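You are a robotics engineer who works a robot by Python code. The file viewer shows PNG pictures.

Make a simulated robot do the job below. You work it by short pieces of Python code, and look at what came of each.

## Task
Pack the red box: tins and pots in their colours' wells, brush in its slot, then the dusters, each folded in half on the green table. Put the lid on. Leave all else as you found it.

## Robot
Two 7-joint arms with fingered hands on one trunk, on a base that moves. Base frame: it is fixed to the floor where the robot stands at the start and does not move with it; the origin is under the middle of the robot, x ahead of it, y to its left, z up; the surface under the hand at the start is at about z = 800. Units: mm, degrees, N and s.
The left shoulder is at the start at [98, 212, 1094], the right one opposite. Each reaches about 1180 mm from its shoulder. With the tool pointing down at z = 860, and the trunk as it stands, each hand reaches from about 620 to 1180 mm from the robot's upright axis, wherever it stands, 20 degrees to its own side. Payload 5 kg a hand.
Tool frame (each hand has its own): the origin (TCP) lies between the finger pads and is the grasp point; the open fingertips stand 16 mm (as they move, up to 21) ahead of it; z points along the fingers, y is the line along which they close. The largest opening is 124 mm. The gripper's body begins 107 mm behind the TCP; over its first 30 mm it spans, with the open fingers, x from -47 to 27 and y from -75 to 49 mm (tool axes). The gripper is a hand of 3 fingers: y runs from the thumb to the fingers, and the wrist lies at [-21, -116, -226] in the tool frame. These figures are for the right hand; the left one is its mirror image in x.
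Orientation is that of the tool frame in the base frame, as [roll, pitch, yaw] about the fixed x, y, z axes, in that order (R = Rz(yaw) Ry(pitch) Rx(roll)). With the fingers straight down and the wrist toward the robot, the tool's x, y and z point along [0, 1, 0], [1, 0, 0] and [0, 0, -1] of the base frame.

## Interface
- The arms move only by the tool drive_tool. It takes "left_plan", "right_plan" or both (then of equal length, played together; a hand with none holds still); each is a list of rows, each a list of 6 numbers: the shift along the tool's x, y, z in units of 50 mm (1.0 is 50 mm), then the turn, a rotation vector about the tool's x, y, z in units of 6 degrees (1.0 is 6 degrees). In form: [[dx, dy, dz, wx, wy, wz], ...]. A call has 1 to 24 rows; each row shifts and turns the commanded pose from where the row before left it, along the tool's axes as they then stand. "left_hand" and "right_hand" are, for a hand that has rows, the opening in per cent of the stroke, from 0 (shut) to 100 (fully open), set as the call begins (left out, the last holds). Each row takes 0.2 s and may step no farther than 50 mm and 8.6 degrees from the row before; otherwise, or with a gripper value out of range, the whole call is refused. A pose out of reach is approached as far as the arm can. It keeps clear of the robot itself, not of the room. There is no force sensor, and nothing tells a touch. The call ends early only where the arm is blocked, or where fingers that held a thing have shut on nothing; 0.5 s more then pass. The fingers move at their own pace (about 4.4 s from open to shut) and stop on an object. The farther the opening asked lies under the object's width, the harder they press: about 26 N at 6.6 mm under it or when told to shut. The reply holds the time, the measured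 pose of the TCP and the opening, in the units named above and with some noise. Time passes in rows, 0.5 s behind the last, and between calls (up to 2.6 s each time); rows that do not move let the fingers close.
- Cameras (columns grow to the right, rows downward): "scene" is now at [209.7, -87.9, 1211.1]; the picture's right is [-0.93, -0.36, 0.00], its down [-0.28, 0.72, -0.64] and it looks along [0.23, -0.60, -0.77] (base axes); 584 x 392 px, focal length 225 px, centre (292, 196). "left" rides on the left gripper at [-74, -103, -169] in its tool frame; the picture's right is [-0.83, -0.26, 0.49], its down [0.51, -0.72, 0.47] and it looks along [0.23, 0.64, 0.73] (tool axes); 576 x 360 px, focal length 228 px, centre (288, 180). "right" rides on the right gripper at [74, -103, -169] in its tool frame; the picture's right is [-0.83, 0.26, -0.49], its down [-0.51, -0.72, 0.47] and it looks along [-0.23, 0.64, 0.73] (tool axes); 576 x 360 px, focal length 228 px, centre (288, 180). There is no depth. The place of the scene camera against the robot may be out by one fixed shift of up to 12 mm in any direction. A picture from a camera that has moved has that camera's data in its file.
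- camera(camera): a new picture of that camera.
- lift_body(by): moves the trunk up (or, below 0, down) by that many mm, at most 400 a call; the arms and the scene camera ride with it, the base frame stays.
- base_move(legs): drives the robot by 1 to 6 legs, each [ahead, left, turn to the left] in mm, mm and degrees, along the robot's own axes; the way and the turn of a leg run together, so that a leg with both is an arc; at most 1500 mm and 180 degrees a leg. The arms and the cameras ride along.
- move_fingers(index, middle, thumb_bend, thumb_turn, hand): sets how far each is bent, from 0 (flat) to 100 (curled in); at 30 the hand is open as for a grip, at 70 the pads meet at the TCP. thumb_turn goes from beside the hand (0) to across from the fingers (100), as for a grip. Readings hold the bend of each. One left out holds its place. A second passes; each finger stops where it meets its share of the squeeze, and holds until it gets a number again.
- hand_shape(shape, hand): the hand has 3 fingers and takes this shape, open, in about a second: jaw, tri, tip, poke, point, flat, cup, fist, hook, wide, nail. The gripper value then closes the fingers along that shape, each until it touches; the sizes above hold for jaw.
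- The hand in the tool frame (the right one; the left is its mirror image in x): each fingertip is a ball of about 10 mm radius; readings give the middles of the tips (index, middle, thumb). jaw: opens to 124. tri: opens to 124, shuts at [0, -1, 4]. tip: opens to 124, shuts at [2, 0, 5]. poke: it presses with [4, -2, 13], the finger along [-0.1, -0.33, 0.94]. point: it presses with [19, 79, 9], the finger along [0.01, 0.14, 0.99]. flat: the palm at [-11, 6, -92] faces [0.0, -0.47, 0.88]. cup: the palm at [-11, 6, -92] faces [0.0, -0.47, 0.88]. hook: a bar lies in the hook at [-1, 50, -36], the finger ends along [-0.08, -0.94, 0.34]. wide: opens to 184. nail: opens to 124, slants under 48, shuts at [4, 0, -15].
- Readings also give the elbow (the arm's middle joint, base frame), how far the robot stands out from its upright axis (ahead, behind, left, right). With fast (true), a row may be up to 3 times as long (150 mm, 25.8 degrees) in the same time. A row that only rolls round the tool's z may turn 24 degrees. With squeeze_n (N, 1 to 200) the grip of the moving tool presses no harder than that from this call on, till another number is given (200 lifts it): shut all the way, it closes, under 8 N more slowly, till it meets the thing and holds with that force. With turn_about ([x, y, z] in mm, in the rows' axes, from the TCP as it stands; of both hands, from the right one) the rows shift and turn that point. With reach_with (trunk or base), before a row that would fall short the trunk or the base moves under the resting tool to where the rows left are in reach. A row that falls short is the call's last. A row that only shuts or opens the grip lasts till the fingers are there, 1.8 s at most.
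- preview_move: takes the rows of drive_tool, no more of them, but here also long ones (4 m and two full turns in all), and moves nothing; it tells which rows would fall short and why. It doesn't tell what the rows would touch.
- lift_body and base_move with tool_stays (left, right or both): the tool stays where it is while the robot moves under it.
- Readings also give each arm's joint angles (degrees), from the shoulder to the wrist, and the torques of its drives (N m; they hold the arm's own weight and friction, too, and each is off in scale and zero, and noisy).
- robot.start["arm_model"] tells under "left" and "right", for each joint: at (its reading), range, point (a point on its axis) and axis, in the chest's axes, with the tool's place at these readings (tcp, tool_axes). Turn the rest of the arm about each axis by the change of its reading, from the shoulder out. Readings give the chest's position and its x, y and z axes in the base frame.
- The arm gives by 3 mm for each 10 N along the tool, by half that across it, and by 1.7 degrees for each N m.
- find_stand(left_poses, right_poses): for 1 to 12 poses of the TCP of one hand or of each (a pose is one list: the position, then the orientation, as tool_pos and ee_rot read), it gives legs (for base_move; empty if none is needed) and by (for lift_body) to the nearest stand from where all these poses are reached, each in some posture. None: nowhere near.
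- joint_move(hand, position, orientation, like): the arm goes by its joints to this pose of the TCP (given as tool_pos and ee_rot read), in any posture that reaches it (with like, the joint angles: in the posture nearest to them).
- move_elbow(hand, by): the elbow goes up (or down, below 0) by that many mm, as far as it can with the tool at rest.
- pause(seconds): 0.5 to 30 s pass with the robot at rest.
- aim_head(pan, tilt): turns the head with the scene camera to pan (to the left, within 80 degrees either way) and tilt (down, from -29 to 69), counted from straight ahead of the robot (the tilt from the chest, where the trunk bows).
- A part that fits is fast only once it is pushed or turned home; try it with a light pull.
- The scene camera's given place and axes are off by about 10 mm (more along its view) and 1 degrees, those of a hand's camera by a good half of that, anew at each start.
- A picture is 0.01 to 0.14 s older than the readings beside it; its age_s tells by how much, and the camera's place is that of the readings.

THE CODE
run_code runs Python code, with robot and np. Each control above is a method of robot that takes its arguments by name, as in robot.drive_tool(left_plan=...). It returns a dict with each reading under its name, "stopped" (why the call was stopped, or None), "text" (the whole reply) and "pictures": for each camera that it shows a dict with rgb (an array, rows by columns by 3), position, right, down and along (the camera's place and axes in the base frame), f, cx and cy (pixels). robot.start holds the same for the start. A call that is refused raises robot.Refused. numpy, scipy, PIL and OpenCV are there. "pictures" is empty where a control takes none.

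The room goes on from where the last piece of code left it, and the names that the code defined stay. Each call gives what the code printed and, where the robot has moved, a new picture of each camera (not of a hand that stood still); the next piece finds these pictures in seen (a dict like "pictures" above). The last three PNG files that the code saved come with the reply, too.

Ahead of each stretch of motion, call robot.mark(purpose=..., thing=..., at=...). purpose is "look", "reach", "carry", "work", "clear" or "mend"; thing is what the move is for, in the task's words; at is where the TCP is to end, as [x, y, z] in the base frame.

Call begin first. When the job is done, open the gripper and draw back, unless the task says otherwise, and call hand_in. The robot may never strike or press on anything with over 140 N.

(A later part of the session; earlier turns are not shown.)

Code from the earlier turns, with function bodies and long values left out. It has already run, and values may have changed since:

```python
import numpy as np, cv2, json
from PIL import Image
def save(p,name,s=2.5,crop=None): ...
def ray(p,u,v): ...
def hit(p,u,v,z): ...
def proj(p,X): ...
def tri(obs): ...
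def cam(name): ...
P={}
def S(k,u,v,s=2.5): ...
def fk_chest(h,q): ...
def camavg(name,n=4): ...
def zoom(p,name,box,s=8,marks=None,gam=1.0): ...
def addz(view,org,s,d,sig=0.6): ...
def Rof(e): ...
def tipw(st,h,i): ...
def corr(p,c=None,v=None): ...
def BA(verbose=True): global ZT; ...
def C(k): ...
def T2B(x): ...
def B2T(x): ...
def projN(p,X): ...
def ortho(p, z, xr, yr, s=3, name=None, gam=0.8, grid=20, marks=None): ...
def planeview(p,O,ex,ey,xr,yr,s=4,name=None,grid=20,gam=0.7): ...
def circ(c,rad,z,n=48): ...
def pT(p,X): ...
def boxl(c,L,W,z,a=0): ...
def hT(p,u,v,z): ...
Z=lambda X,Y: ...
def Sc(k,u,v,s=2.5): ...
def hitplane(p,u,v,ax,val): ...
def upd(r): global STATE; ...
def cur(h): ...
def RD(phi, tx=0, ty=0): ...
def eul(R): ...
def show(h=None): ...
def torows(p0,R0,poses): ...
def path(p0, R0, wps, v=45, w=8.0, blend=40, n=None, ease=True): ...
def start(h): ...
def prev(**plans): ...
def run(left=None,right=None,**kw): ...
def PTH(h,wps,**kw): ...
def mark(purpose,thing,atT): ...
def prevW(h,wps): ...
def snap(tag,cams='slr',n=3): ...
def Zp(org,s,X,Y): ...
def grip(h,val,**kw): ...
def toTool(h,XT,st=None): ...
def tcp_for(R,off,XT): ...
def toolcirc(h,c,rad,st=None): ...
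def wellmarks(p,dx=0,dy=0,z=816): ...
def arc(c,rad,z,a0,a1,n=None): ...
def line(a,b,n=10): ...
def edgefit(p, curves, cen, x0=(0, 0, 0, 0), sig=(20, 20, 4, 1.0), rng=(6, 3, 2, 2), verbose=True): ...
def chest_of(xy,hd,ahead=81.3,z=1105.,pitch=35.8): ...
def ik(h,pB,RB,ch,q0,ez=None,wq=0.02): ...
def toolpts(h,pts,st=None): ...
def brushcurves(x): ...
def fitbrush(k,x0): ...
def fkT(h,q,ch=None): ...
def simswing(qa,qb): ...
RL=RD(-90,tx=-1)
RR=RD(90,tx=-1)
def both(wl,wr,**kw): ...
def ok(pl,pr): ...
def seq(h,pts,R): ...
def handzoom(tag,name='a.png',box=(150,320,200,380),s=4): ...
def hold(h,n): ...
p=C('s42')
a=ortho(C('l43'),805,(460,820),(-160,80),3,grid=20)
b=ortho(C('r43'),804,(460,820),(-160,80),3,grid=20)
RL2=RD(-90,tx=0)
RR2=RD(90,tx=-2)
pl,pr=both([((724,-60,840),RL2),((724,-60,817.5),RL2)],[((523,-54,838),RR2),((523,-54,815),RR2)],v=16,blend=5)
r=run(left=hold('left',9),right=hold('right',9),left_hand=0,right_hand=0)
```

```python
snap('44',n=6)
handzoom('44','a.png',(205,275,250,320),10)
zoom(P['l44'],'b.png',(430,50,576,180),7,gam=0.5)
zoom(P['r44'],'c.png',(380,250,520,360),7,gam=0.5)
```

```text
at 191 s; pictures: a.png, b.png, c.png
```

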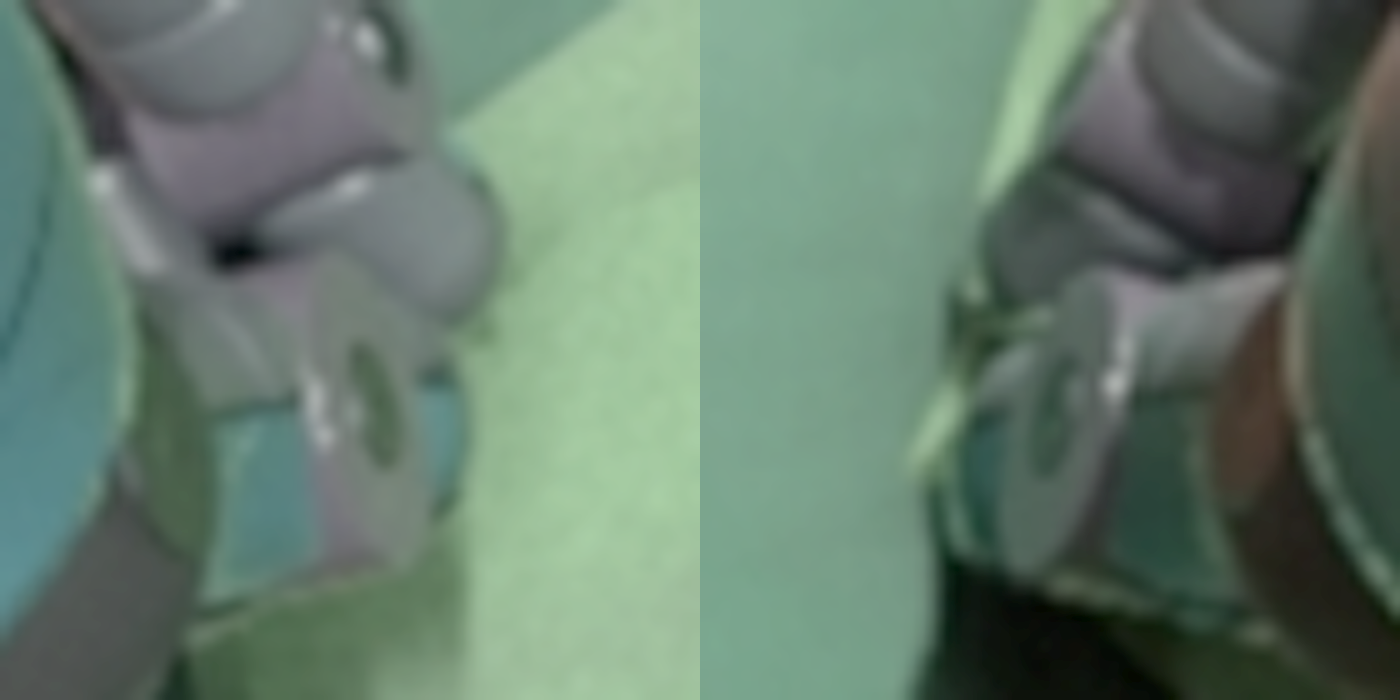

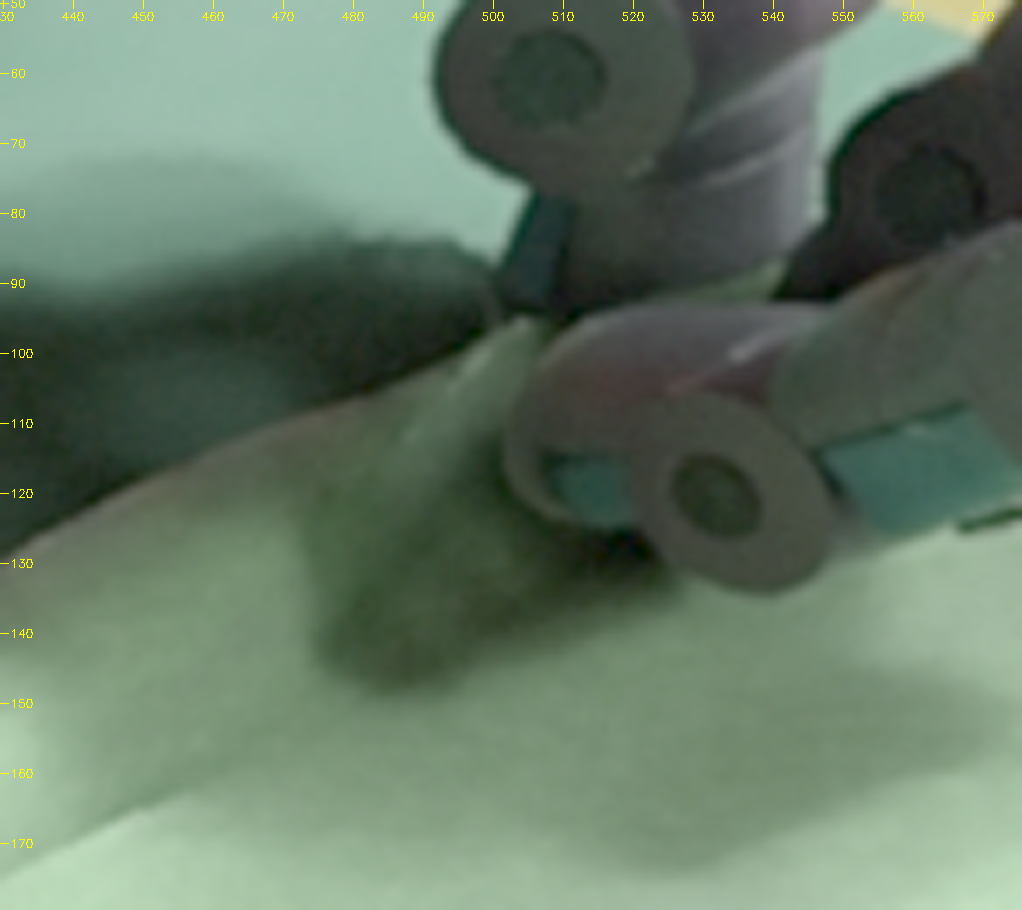

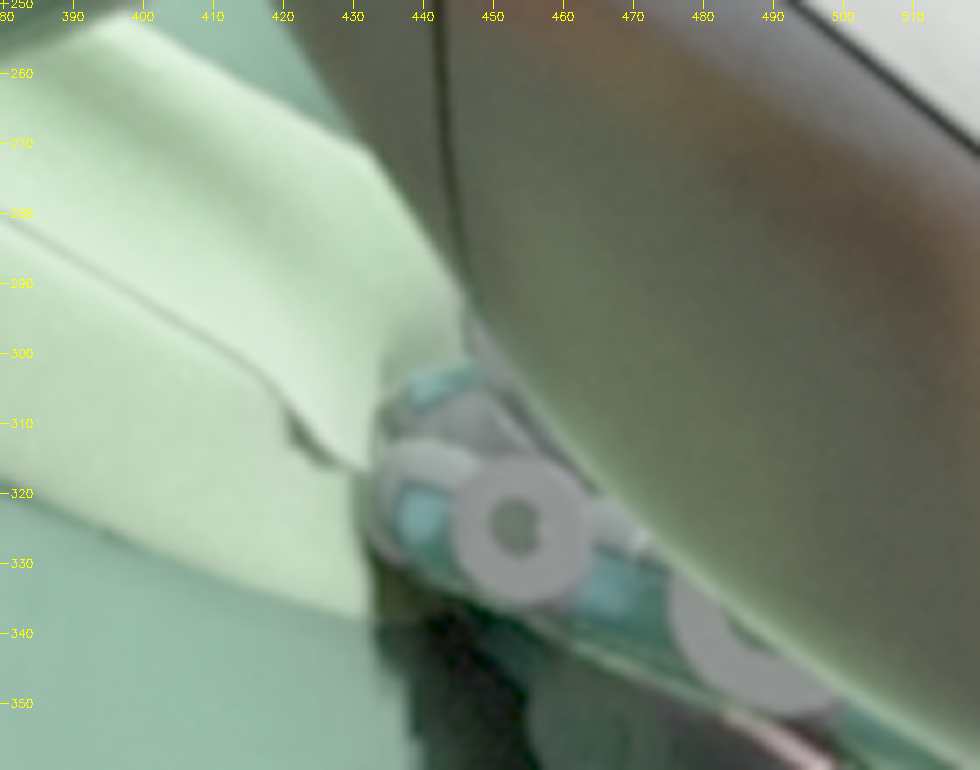

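```python
r=run(left=PTH('left',[((724,-58,833),RL2),((724,-44,833),RL2)],v=5,n=8,blend=4),left_hand=37)
snap('45','l',3)
ortho(C('l45'),805,(460,820),(-160,80),3,'a.png',grid=20); show('left');print(r['left_fingertips'])
```

```text
left T [723.5 -44.3 834. ] phi -89.8 z [0.003, 0.002, -1.0] w 45.5 q [104.6, 53.9, -66.2, 107.4, 95.5, -66.0, -26.5] elbowT [530.5 453.7 992. ]
t 192.4 stopped None chest [72.8, -35.9, 1102.9]
[[-8.3, 32.9, 5.0], [15.0, 32.3, 5.1], [0.3, -33.9, 4.2]]
at 192 s; pictures: scene, left, a.png
```

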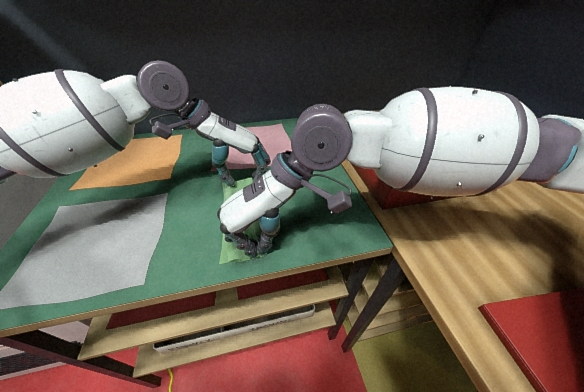

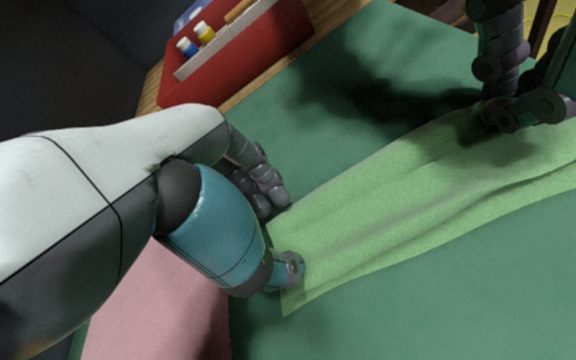

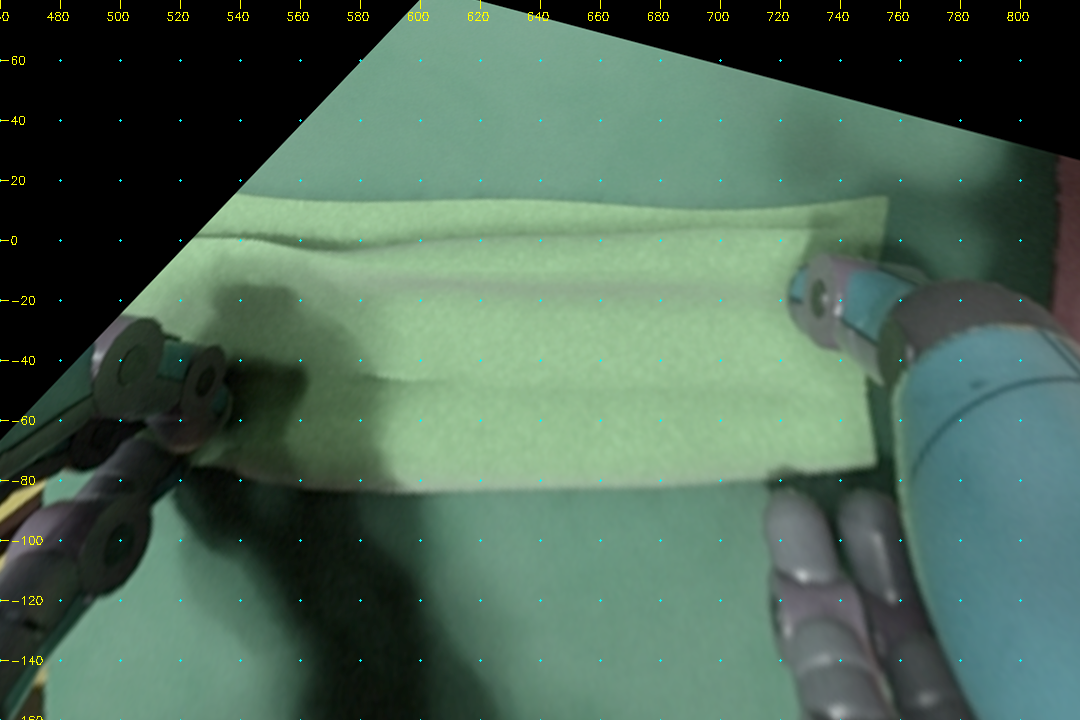

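```python
RL3=RD(-90,tx=1)
run(left=PTH('left',[((724,-39,817.3),RL3)],v=8)); show('left')
dy=np.minimum(np.arange(1,11)*2.4,19)
r=run(left=seq('left',[(724,-39+d,817.3) for d in dy],RL3),left_hand=0); show('left'); print(r['left_fingertips'])
snap('46',n=3)
handzoom('46','a.png',(185,275,240,330),8)
```

```text
left T [722.8 -40.3 821. ] phi -89.8 z [0.003, 0.017, -1.0] w 45.5 q [103.8, 53.9, -66.6, 107.2, 94.6, -66.0, -26.8] elbowT [529.1 454.5 988.1]
t 193.4 stopped None chest [72.3, -35.9, 1103.0]
left T [723.  -20.8 821.4] phi -89.9 z [0.005, 0.017, -1.0] w 1.7 q [103.1, 55.9, -65.8, 107.8, 95.7, -66.1, -28.5] elbowT [519.8 468.  990.1]
t 195.9 stopped None chest [72.3, -35.9, 1102.9]
[[-9.6, 13.5, 4.6], [16.4, 7.5, 4.6], [0.0, -13.4, 3.9]]
at 196 s; pictures: scene, left, a.png
```

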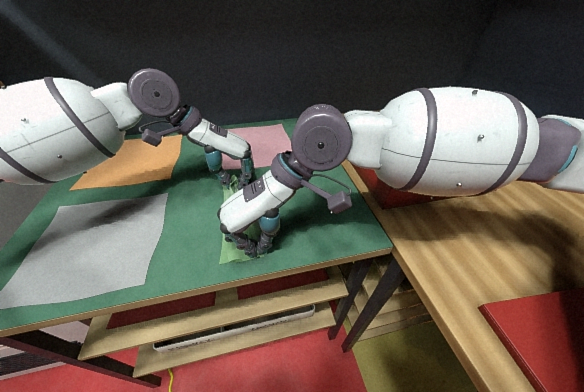

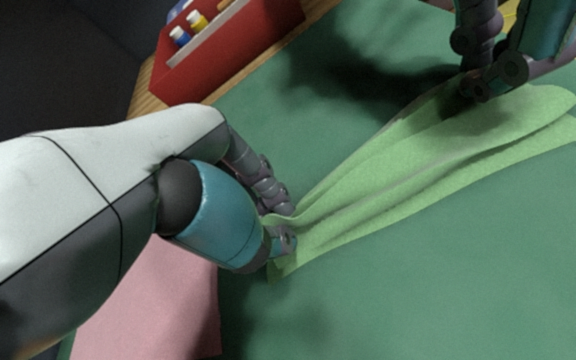

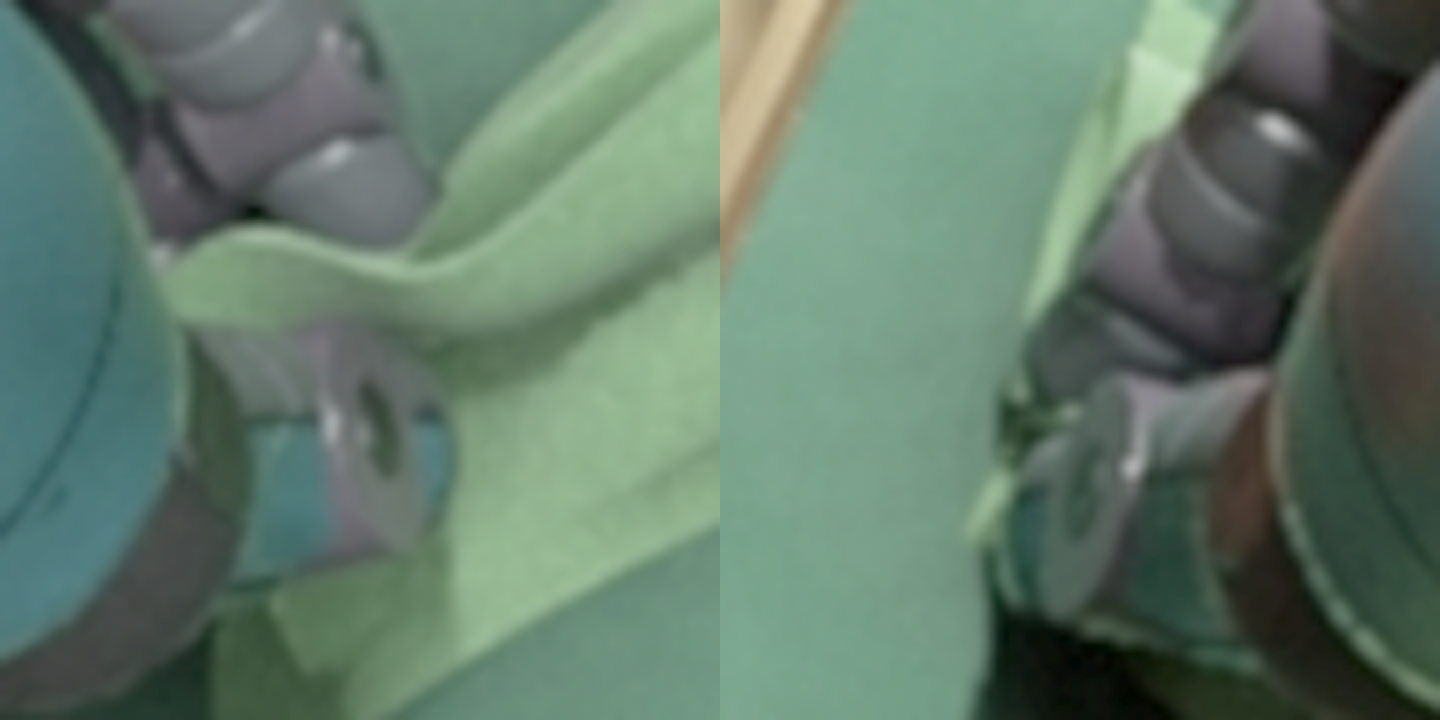

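```python
RL4=RD(-90,tx=-0.5)
dy=np.minimum(np.arange(1,13)*2.8,31)
r=run(left=seq('left',[(724,-20+d,818.5) for d in dy],RL4),left_hand=50); show('left'); print(r['left_fingertips'])
snap('47',n=3)
ortho(C('l47'),805,(460,820),(-160,100),3,'a.png',grid=20)
zoom(P['l47'],'b.png',(230,130,430,340),5,gam=0.7); zoom(P['r47'],'c.png',(340,200,520,360),6,gam=0.6)
```

```text
left T [723.8  10.4 819.1] phi -89.9 z [0.0, -0.009, -1.0] w 63.2 q [101.6, 59.7, -65.1, 108.1, 98.9, -64.6, -32.5] elbowT [498.7 493.6 995.1]
t 199.9 stopped None chest [72.7, -35.7, 1103.7]
[[-7.9, 40.8, 4.7], [15.7, 41.6, 4.6], [0.2, -43.6, 2.9]]
at 200 s; pictures: scene, left, a.png, b.png, c.png
```

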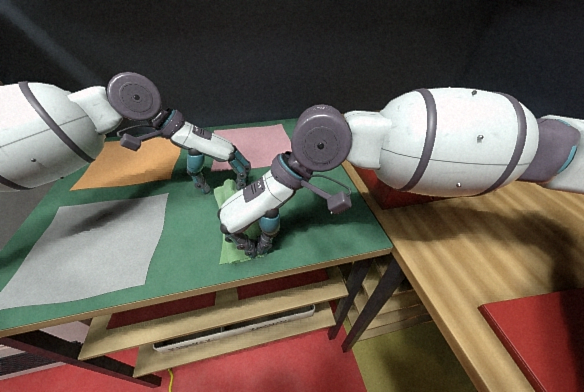

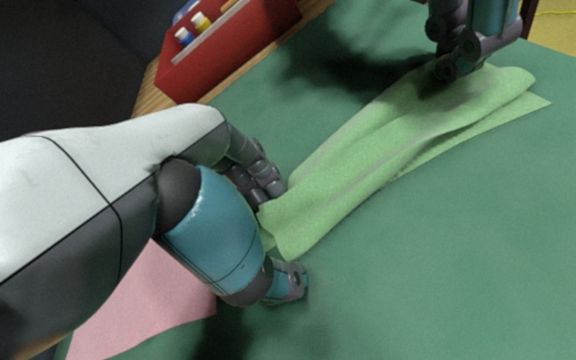

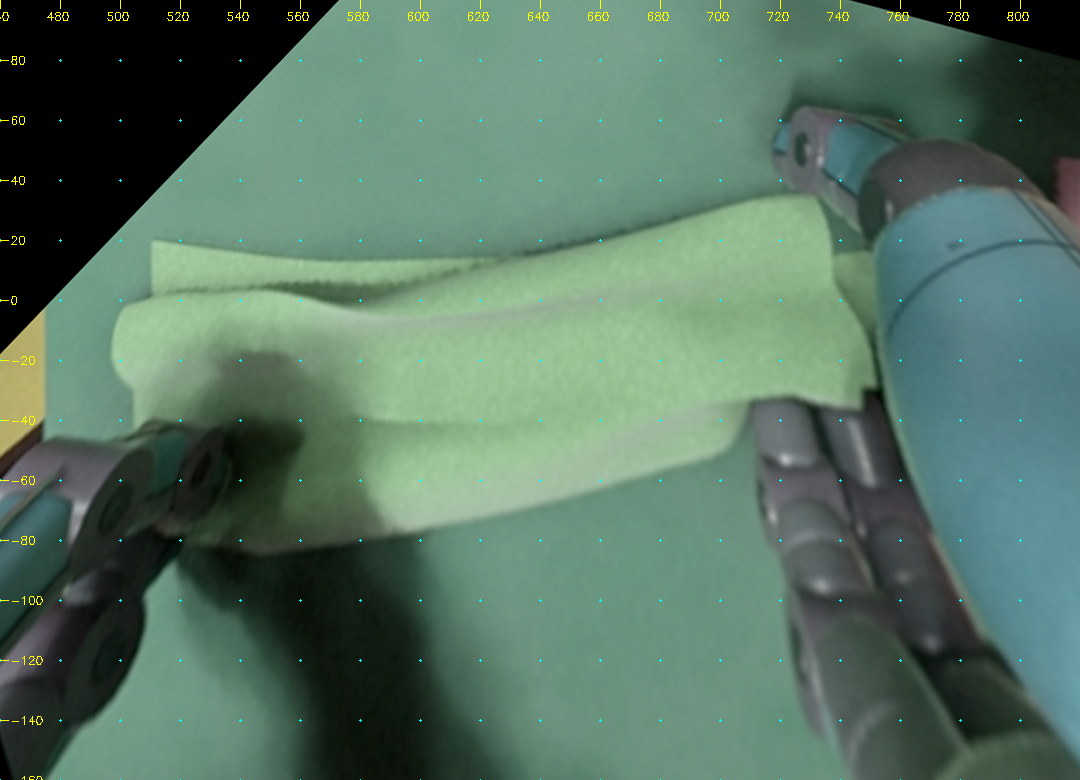

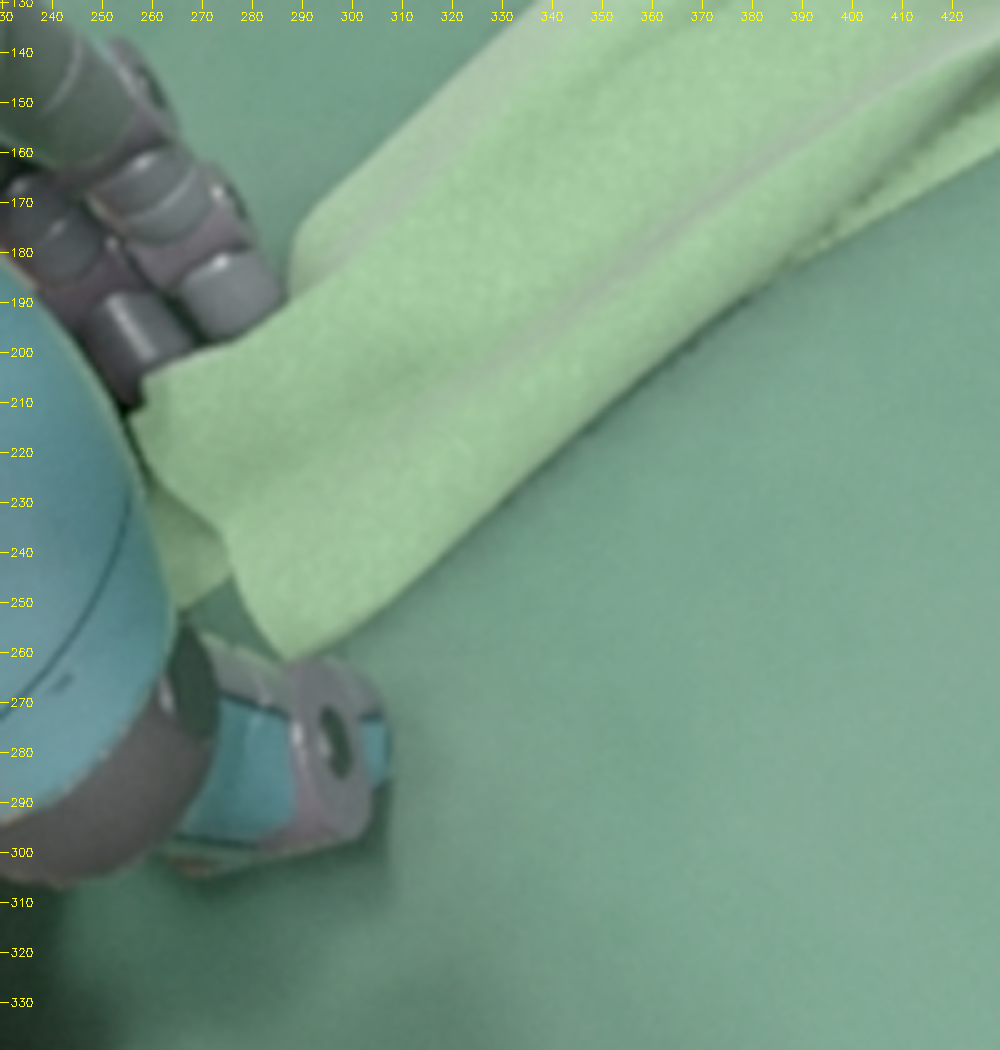

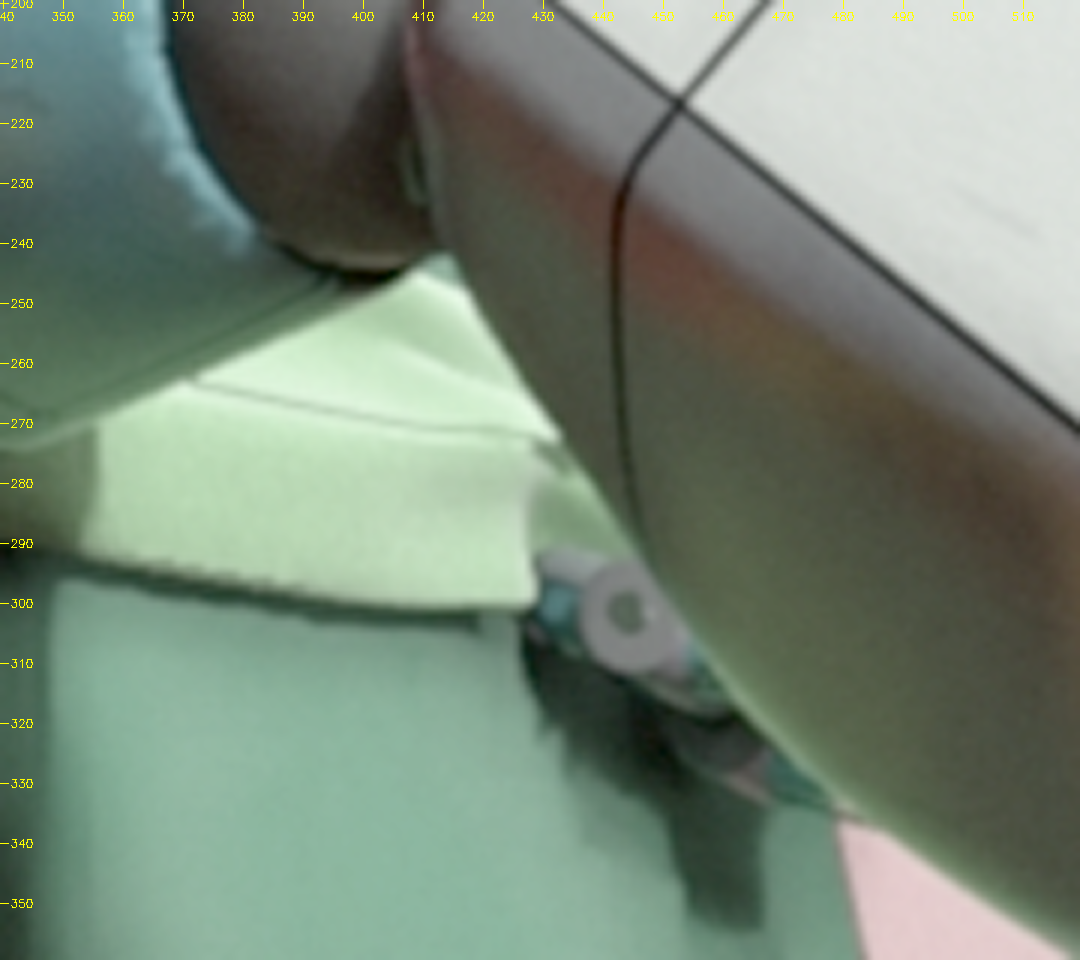

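```python
RL5=RD(-90,tx=8)
pl=PTH('left',[((724,4,850),RD(-90,tx=4)),((722,26,850),RL5),((722,27,823.5),RL5)],v=14,blend=8)
pr=PTH('right',[((523,-54,842),RR2)],n=len(pl))
r=run(left=pl,right=pr); show()
r=run(left=PTH('left',[((722,142,823.5),RL5)],v=12)); show('left')
r=run(left=PTH('left',[((722,145,850),RL5),((724,20,865),RD(-90,tx=1))],v=30,blend=15))
snap('48',n=3)
ortho(C('l48'),805,(460,820),(-140,140),3,'a.png',grid=20)
zoom(P['s48'],'b.png',(150,110,330,290),6,gam=0.7); handzoom('48','c.png')
```

```text
left T [723.5  25.8 827.2] phi -89.6 z [0.003, 0.131, -0.991] w 61.8 q [105.7, 58.5, -67.5, 108.3, 95.2, -71.7, -28.3] elbowT [ 510.7  483.5 1009.1]
right T [522.6 -54.2 843.2] phi 89.9 z [0.004, 0.033, -0.999] w 0.0 q [119.8, 36.0, -86.9, 122.2, 100.0, -55.7, -23.7] elbowT [ 362.5 -581.8 1049.8]
t 201.8 stopped None chest [73.1, -35.8, 1103.7]
left T [721.6 141.4 824.8] phi -89.8 z [0.001, 0.134, -0.991] w 60.3 q [103.0, 70.2, -65.7, 108.8, 101.9, -71.8, -39.9] elbowT [ 445.3  551.8 1030. ]
t 204.5 stopped None chest [73.1, -35.7, 1102.8]
at 207 s; pictures: scene, right, left, a.png, b.png, c.png
```

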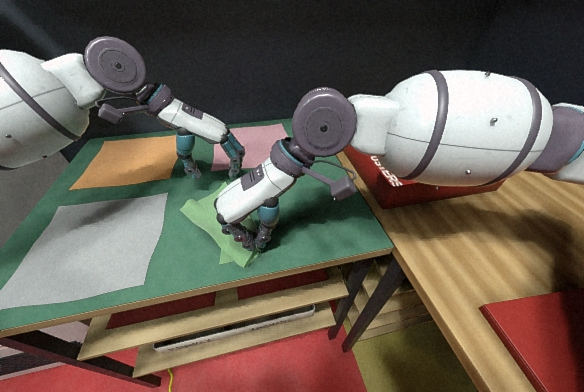

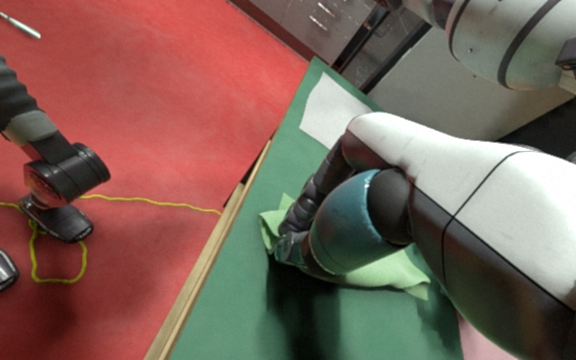

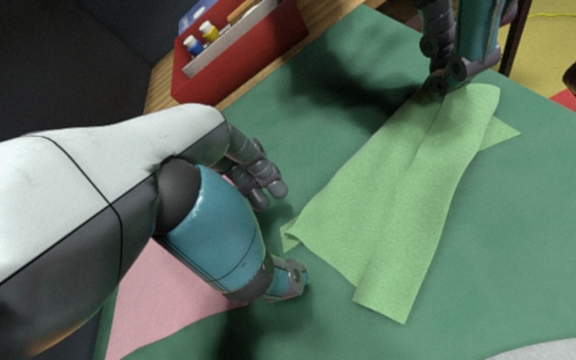

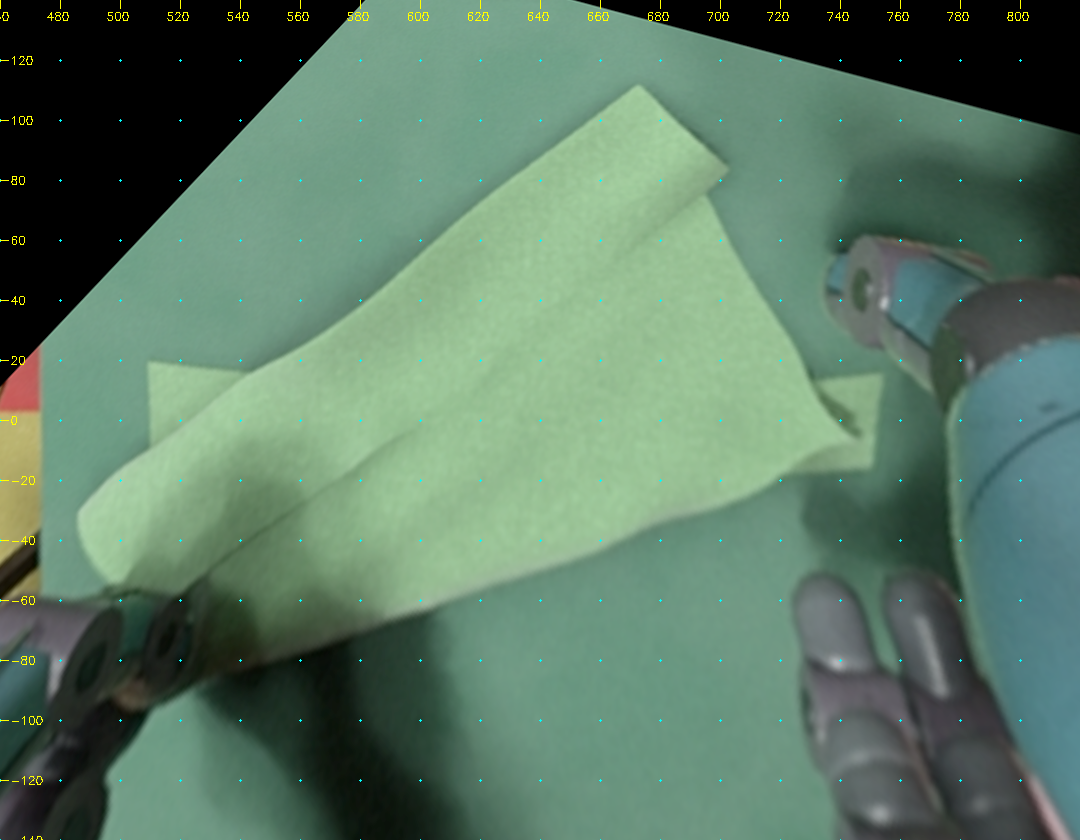

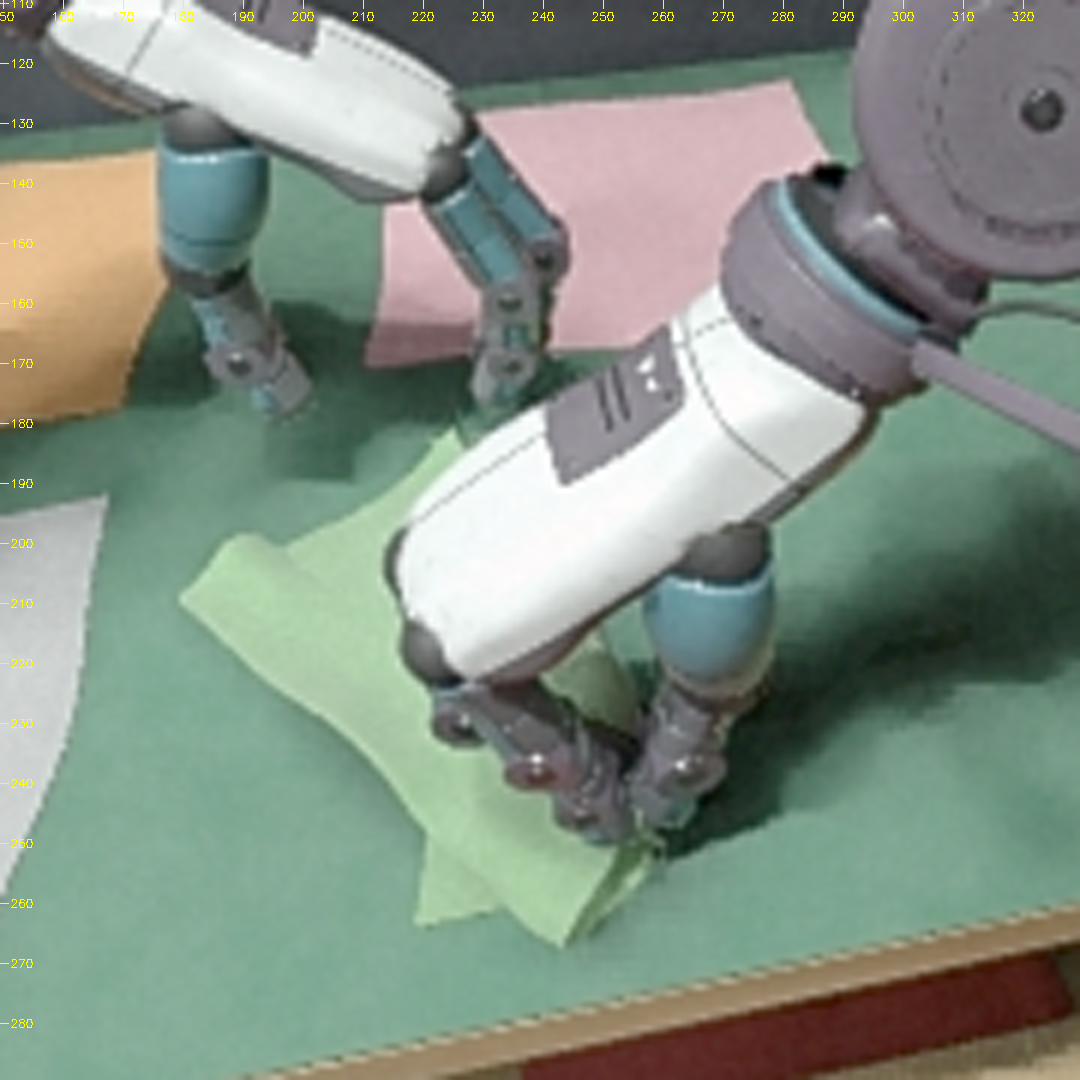

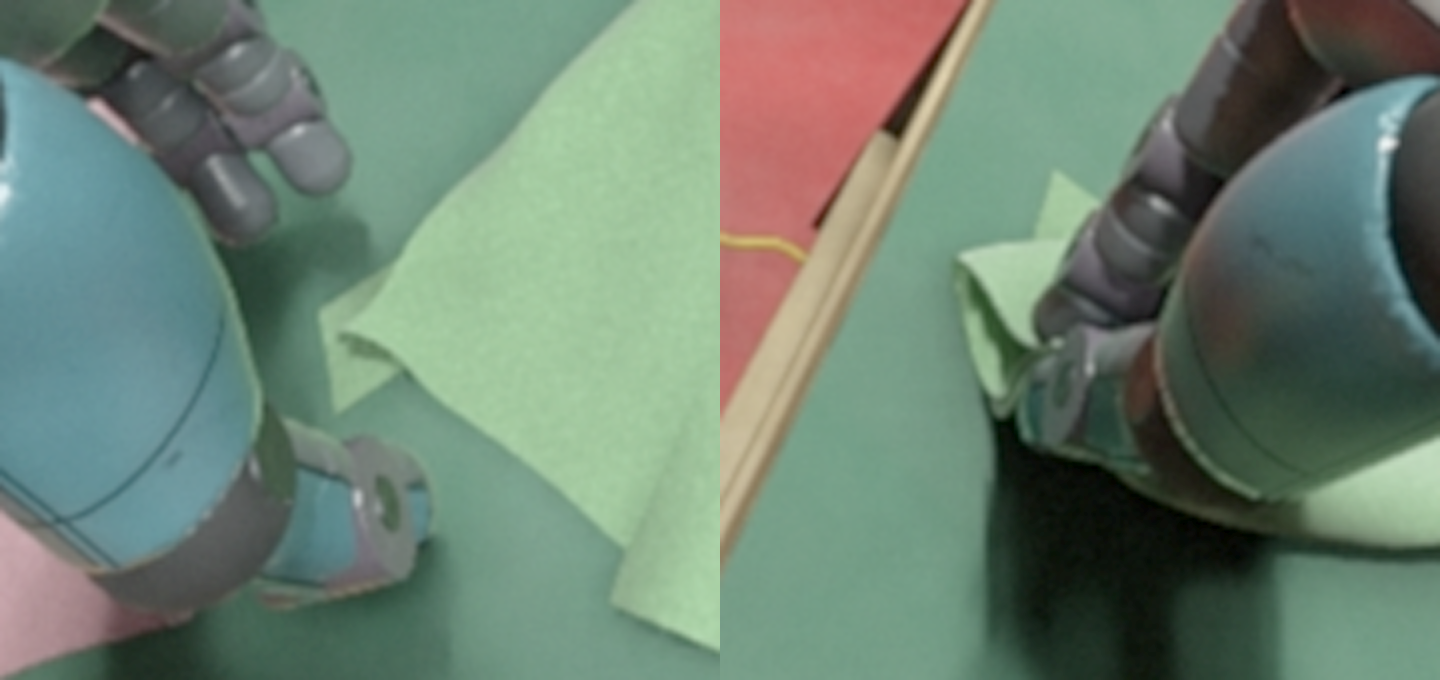

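```python
r=run(right=PTH('right',[((523,-54,830),RR2)],n=6),right_hand=35)
RRh=RD(125,tx=-1); RLh=RD(-55,tx=0)
pl,pr=both([((680,62,865),RLh)],[((523,-52,860),RR2),((540,-25,870),RRh)],v=25,blend=10)
if ok(pl,pr):
    r=run(left=pl,right=pr,left_hand=35); show()
    snap('49',n=3)
    a=ortho(C('l49'),807,(460,820),(-120,140),3,grid=20);b=ortho(C('r49'),805,(460,820),(-120,140),3,grid=20)
    Image.fromarray(np.vstack([a,b])).save('a.png'); zoom(P['s49'],'b.png',(150,110,330,290),6,gam=0.7)
```

```text
left T [679.6  61.5 864.7] phi -54.9 z [0.001, -0.004, -1.0] w 42.3 q [103.7, 72.3, -65.1, 126.4, 77.9, -60.7, 14.9] elbowT [ 433.1  562.9 1039.1]
right T [540.1 -24.9 870.9] phi 124.9 z [-0.013, 0.016, -1.0] w 44.7 q [119.4, 23.8, -82.3, 107.8, 118.3, -76.0, -59.2] elbowT [ 428.6 -504.6 1046. ]
t 210.3 stopped None chest [73.6, -35.5, 1103.8]
at 210 s; pictures: scene, right, left, a.png, b.png
```

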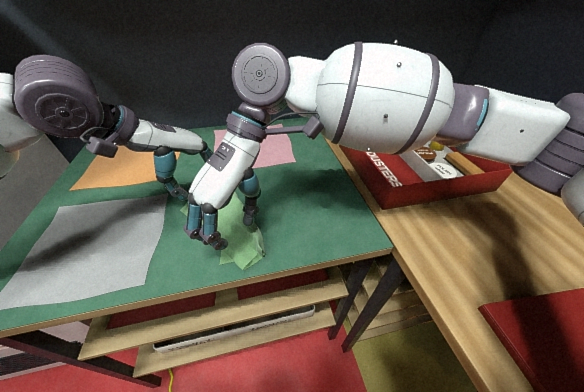

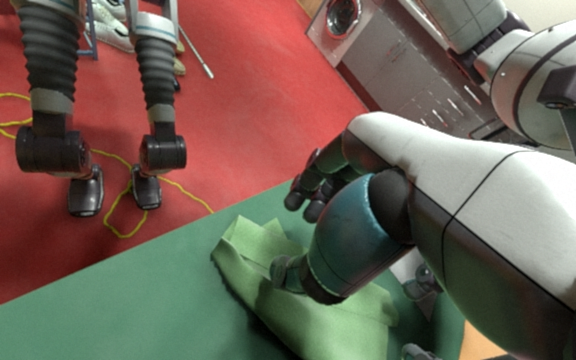

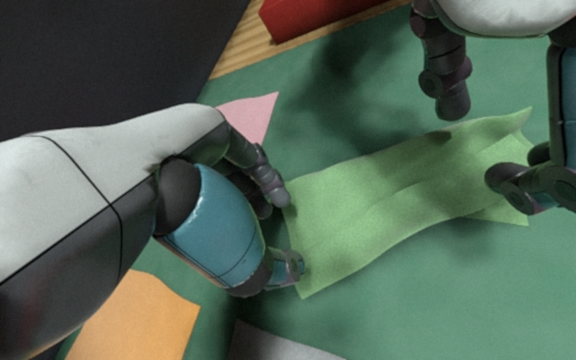

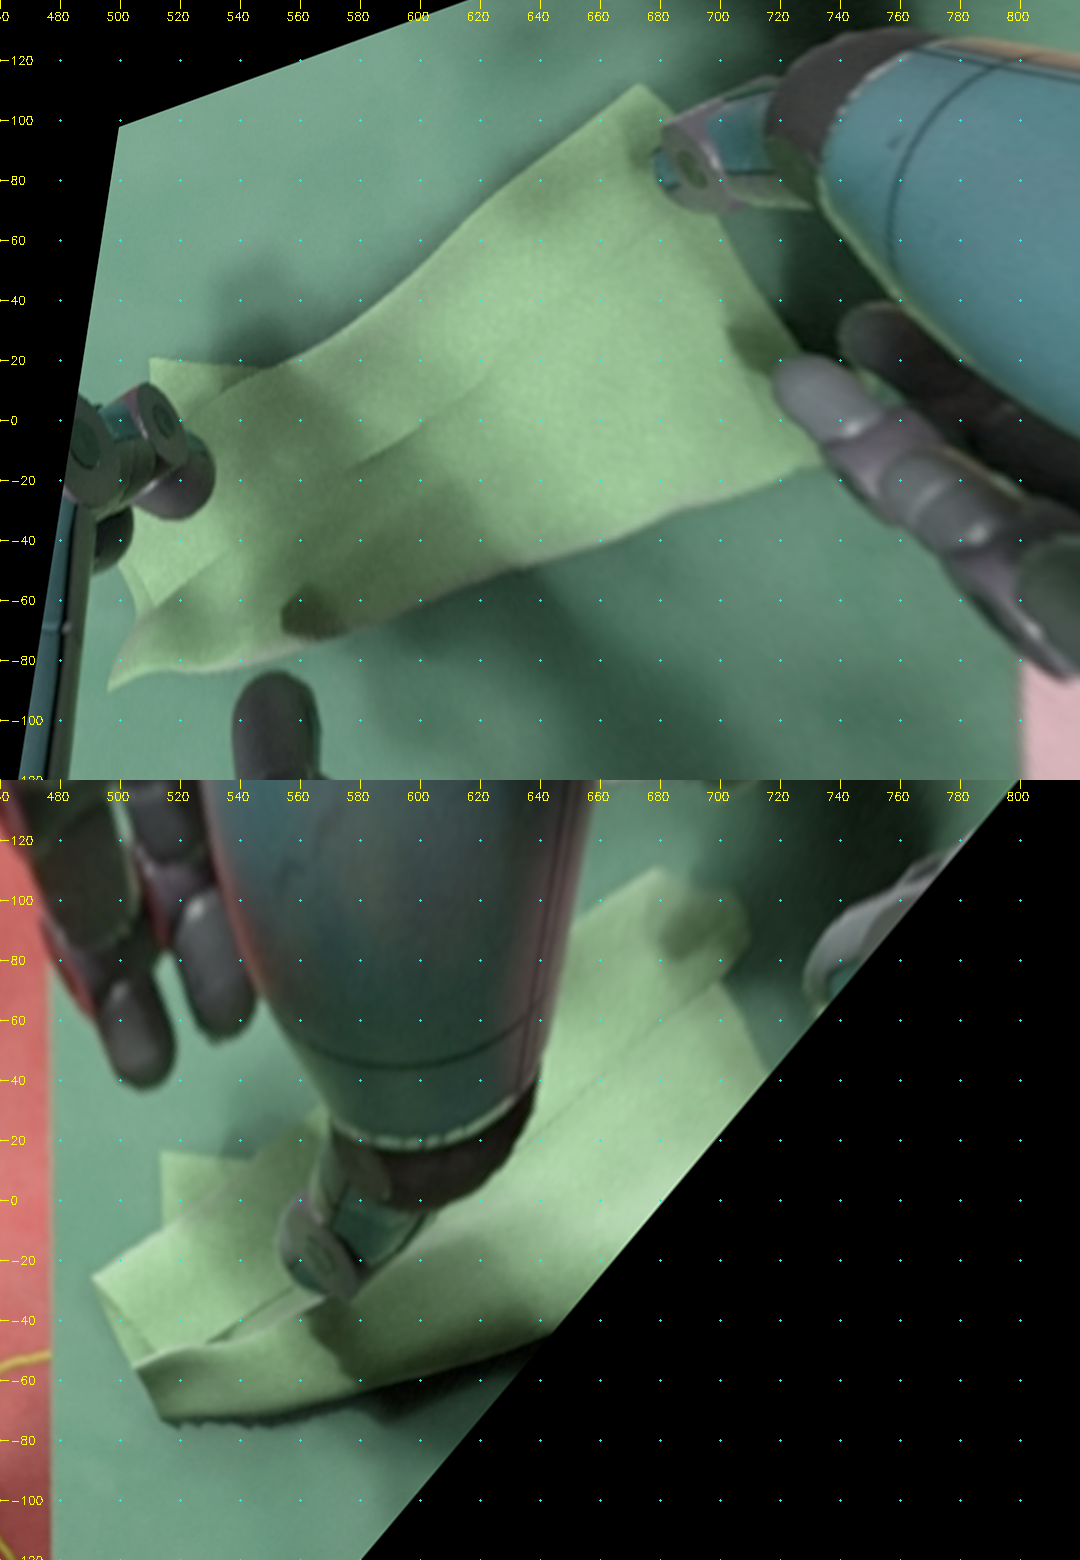

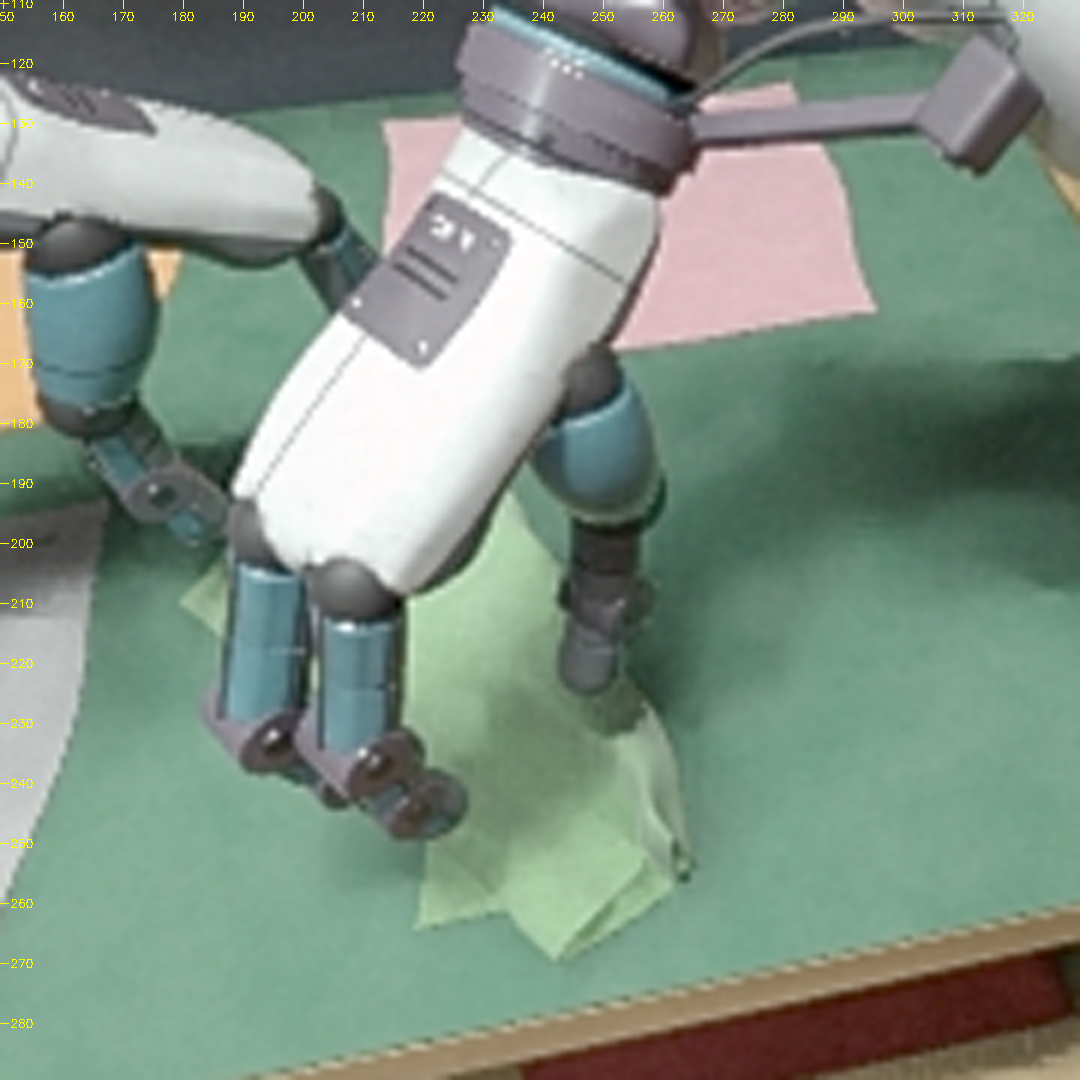

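```python
RRh=RD(127,tx=-0.5); RLh=RD(-53,tx=0)
L0=np.array([673,70.5,817.3]);R0=np.array([540,-30,815.]);nn=np.array([-0.6,0.8,0])
pl,pr=both([(L0+[0,0,20],RLh),(L0,RLh)],[(R0+[0,0,20],RRh),(R0,RRh)],v=12,blend=5)
r=run(left=pl,right=pr,right_hand=30); show(); print(r['left_fingertips'],r['right_fingertips'])
dy=np.minimum(np.arange(1,10)*2.5,18)
r=run(left=seq('left',[L0+nn*d for d in dy],RLh),right=seq('right',[R0+nn*d*1.15 for d in dy],RRh),left_hand=0,right_hand=0); show(); print(r['left_fingertips'],r['right_fingertips'])
snap('50',n=3); handzoom('50','a.png',(185,275,240,330),8); zoom(P['l50'],'b.png',(230,60,576,320),3.5,gam=0.6)
```

```text
left T [673.1  69.6 819.8] phi -53.2 z [0.004, -0.006, -1.0] w 42.6 q [99.2, 73.8, -66.6, 127.6, 72.4, -56.5, 17.5] elbowT [ 419.3  570.6 1028.8]
right T [539.7 -29.4 819.2] phi 127.1 z [-0.005, 0.009, -1.0] w 38.9 q [116.8, 23.9, -85.3, 107.3, 115.4, -74.8, -63.3] elbowT [ 425.5 -504.2 1022. ]
t 212.2 stopped None chest [72.9, -35.7, 1102.4]
[[-7.7, 30.4, 5.4], [14.9, 30.8, 4.4], [-0.1, -32.7, 3.5]] [[7.8, 28.0, 5.0], [-15.2, 27.7, 4.4], [0.0, -29.4, 3.4]]
left T [660.9  84.9 820.2] phi -53.1 z [0.001, -0.004, -1.0] w 12.2 q [98.5, 76.4, -66.2, 129.2, 73.4, -55.6, 16.7] elbowT [ 403.1  582.8 1037.2]
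right T [526.4 -12.7 818.5] phi 127.2 z [-0.003, 0.007, -1.0] w 3.2 q [116.7, 22.7, -85.5, 108.8, 114.2, -73.7, -60.8] elbowT [ 430.9 -496.  1020.2]
t 214.5 stopped None chest [72.8, -35.6, 1102.3]
[[-8.2, 22.4, 5.1], [14.9, 30.8, 4.4], [0.2, -8.9, 4.4]] [[7.4, -1.2, 2.6], [-14.8, 2.4, 2.4], [0.1, -20.9, 2.4]]
at 215 s; pictures: scene, right, left, a.png, b.png
```

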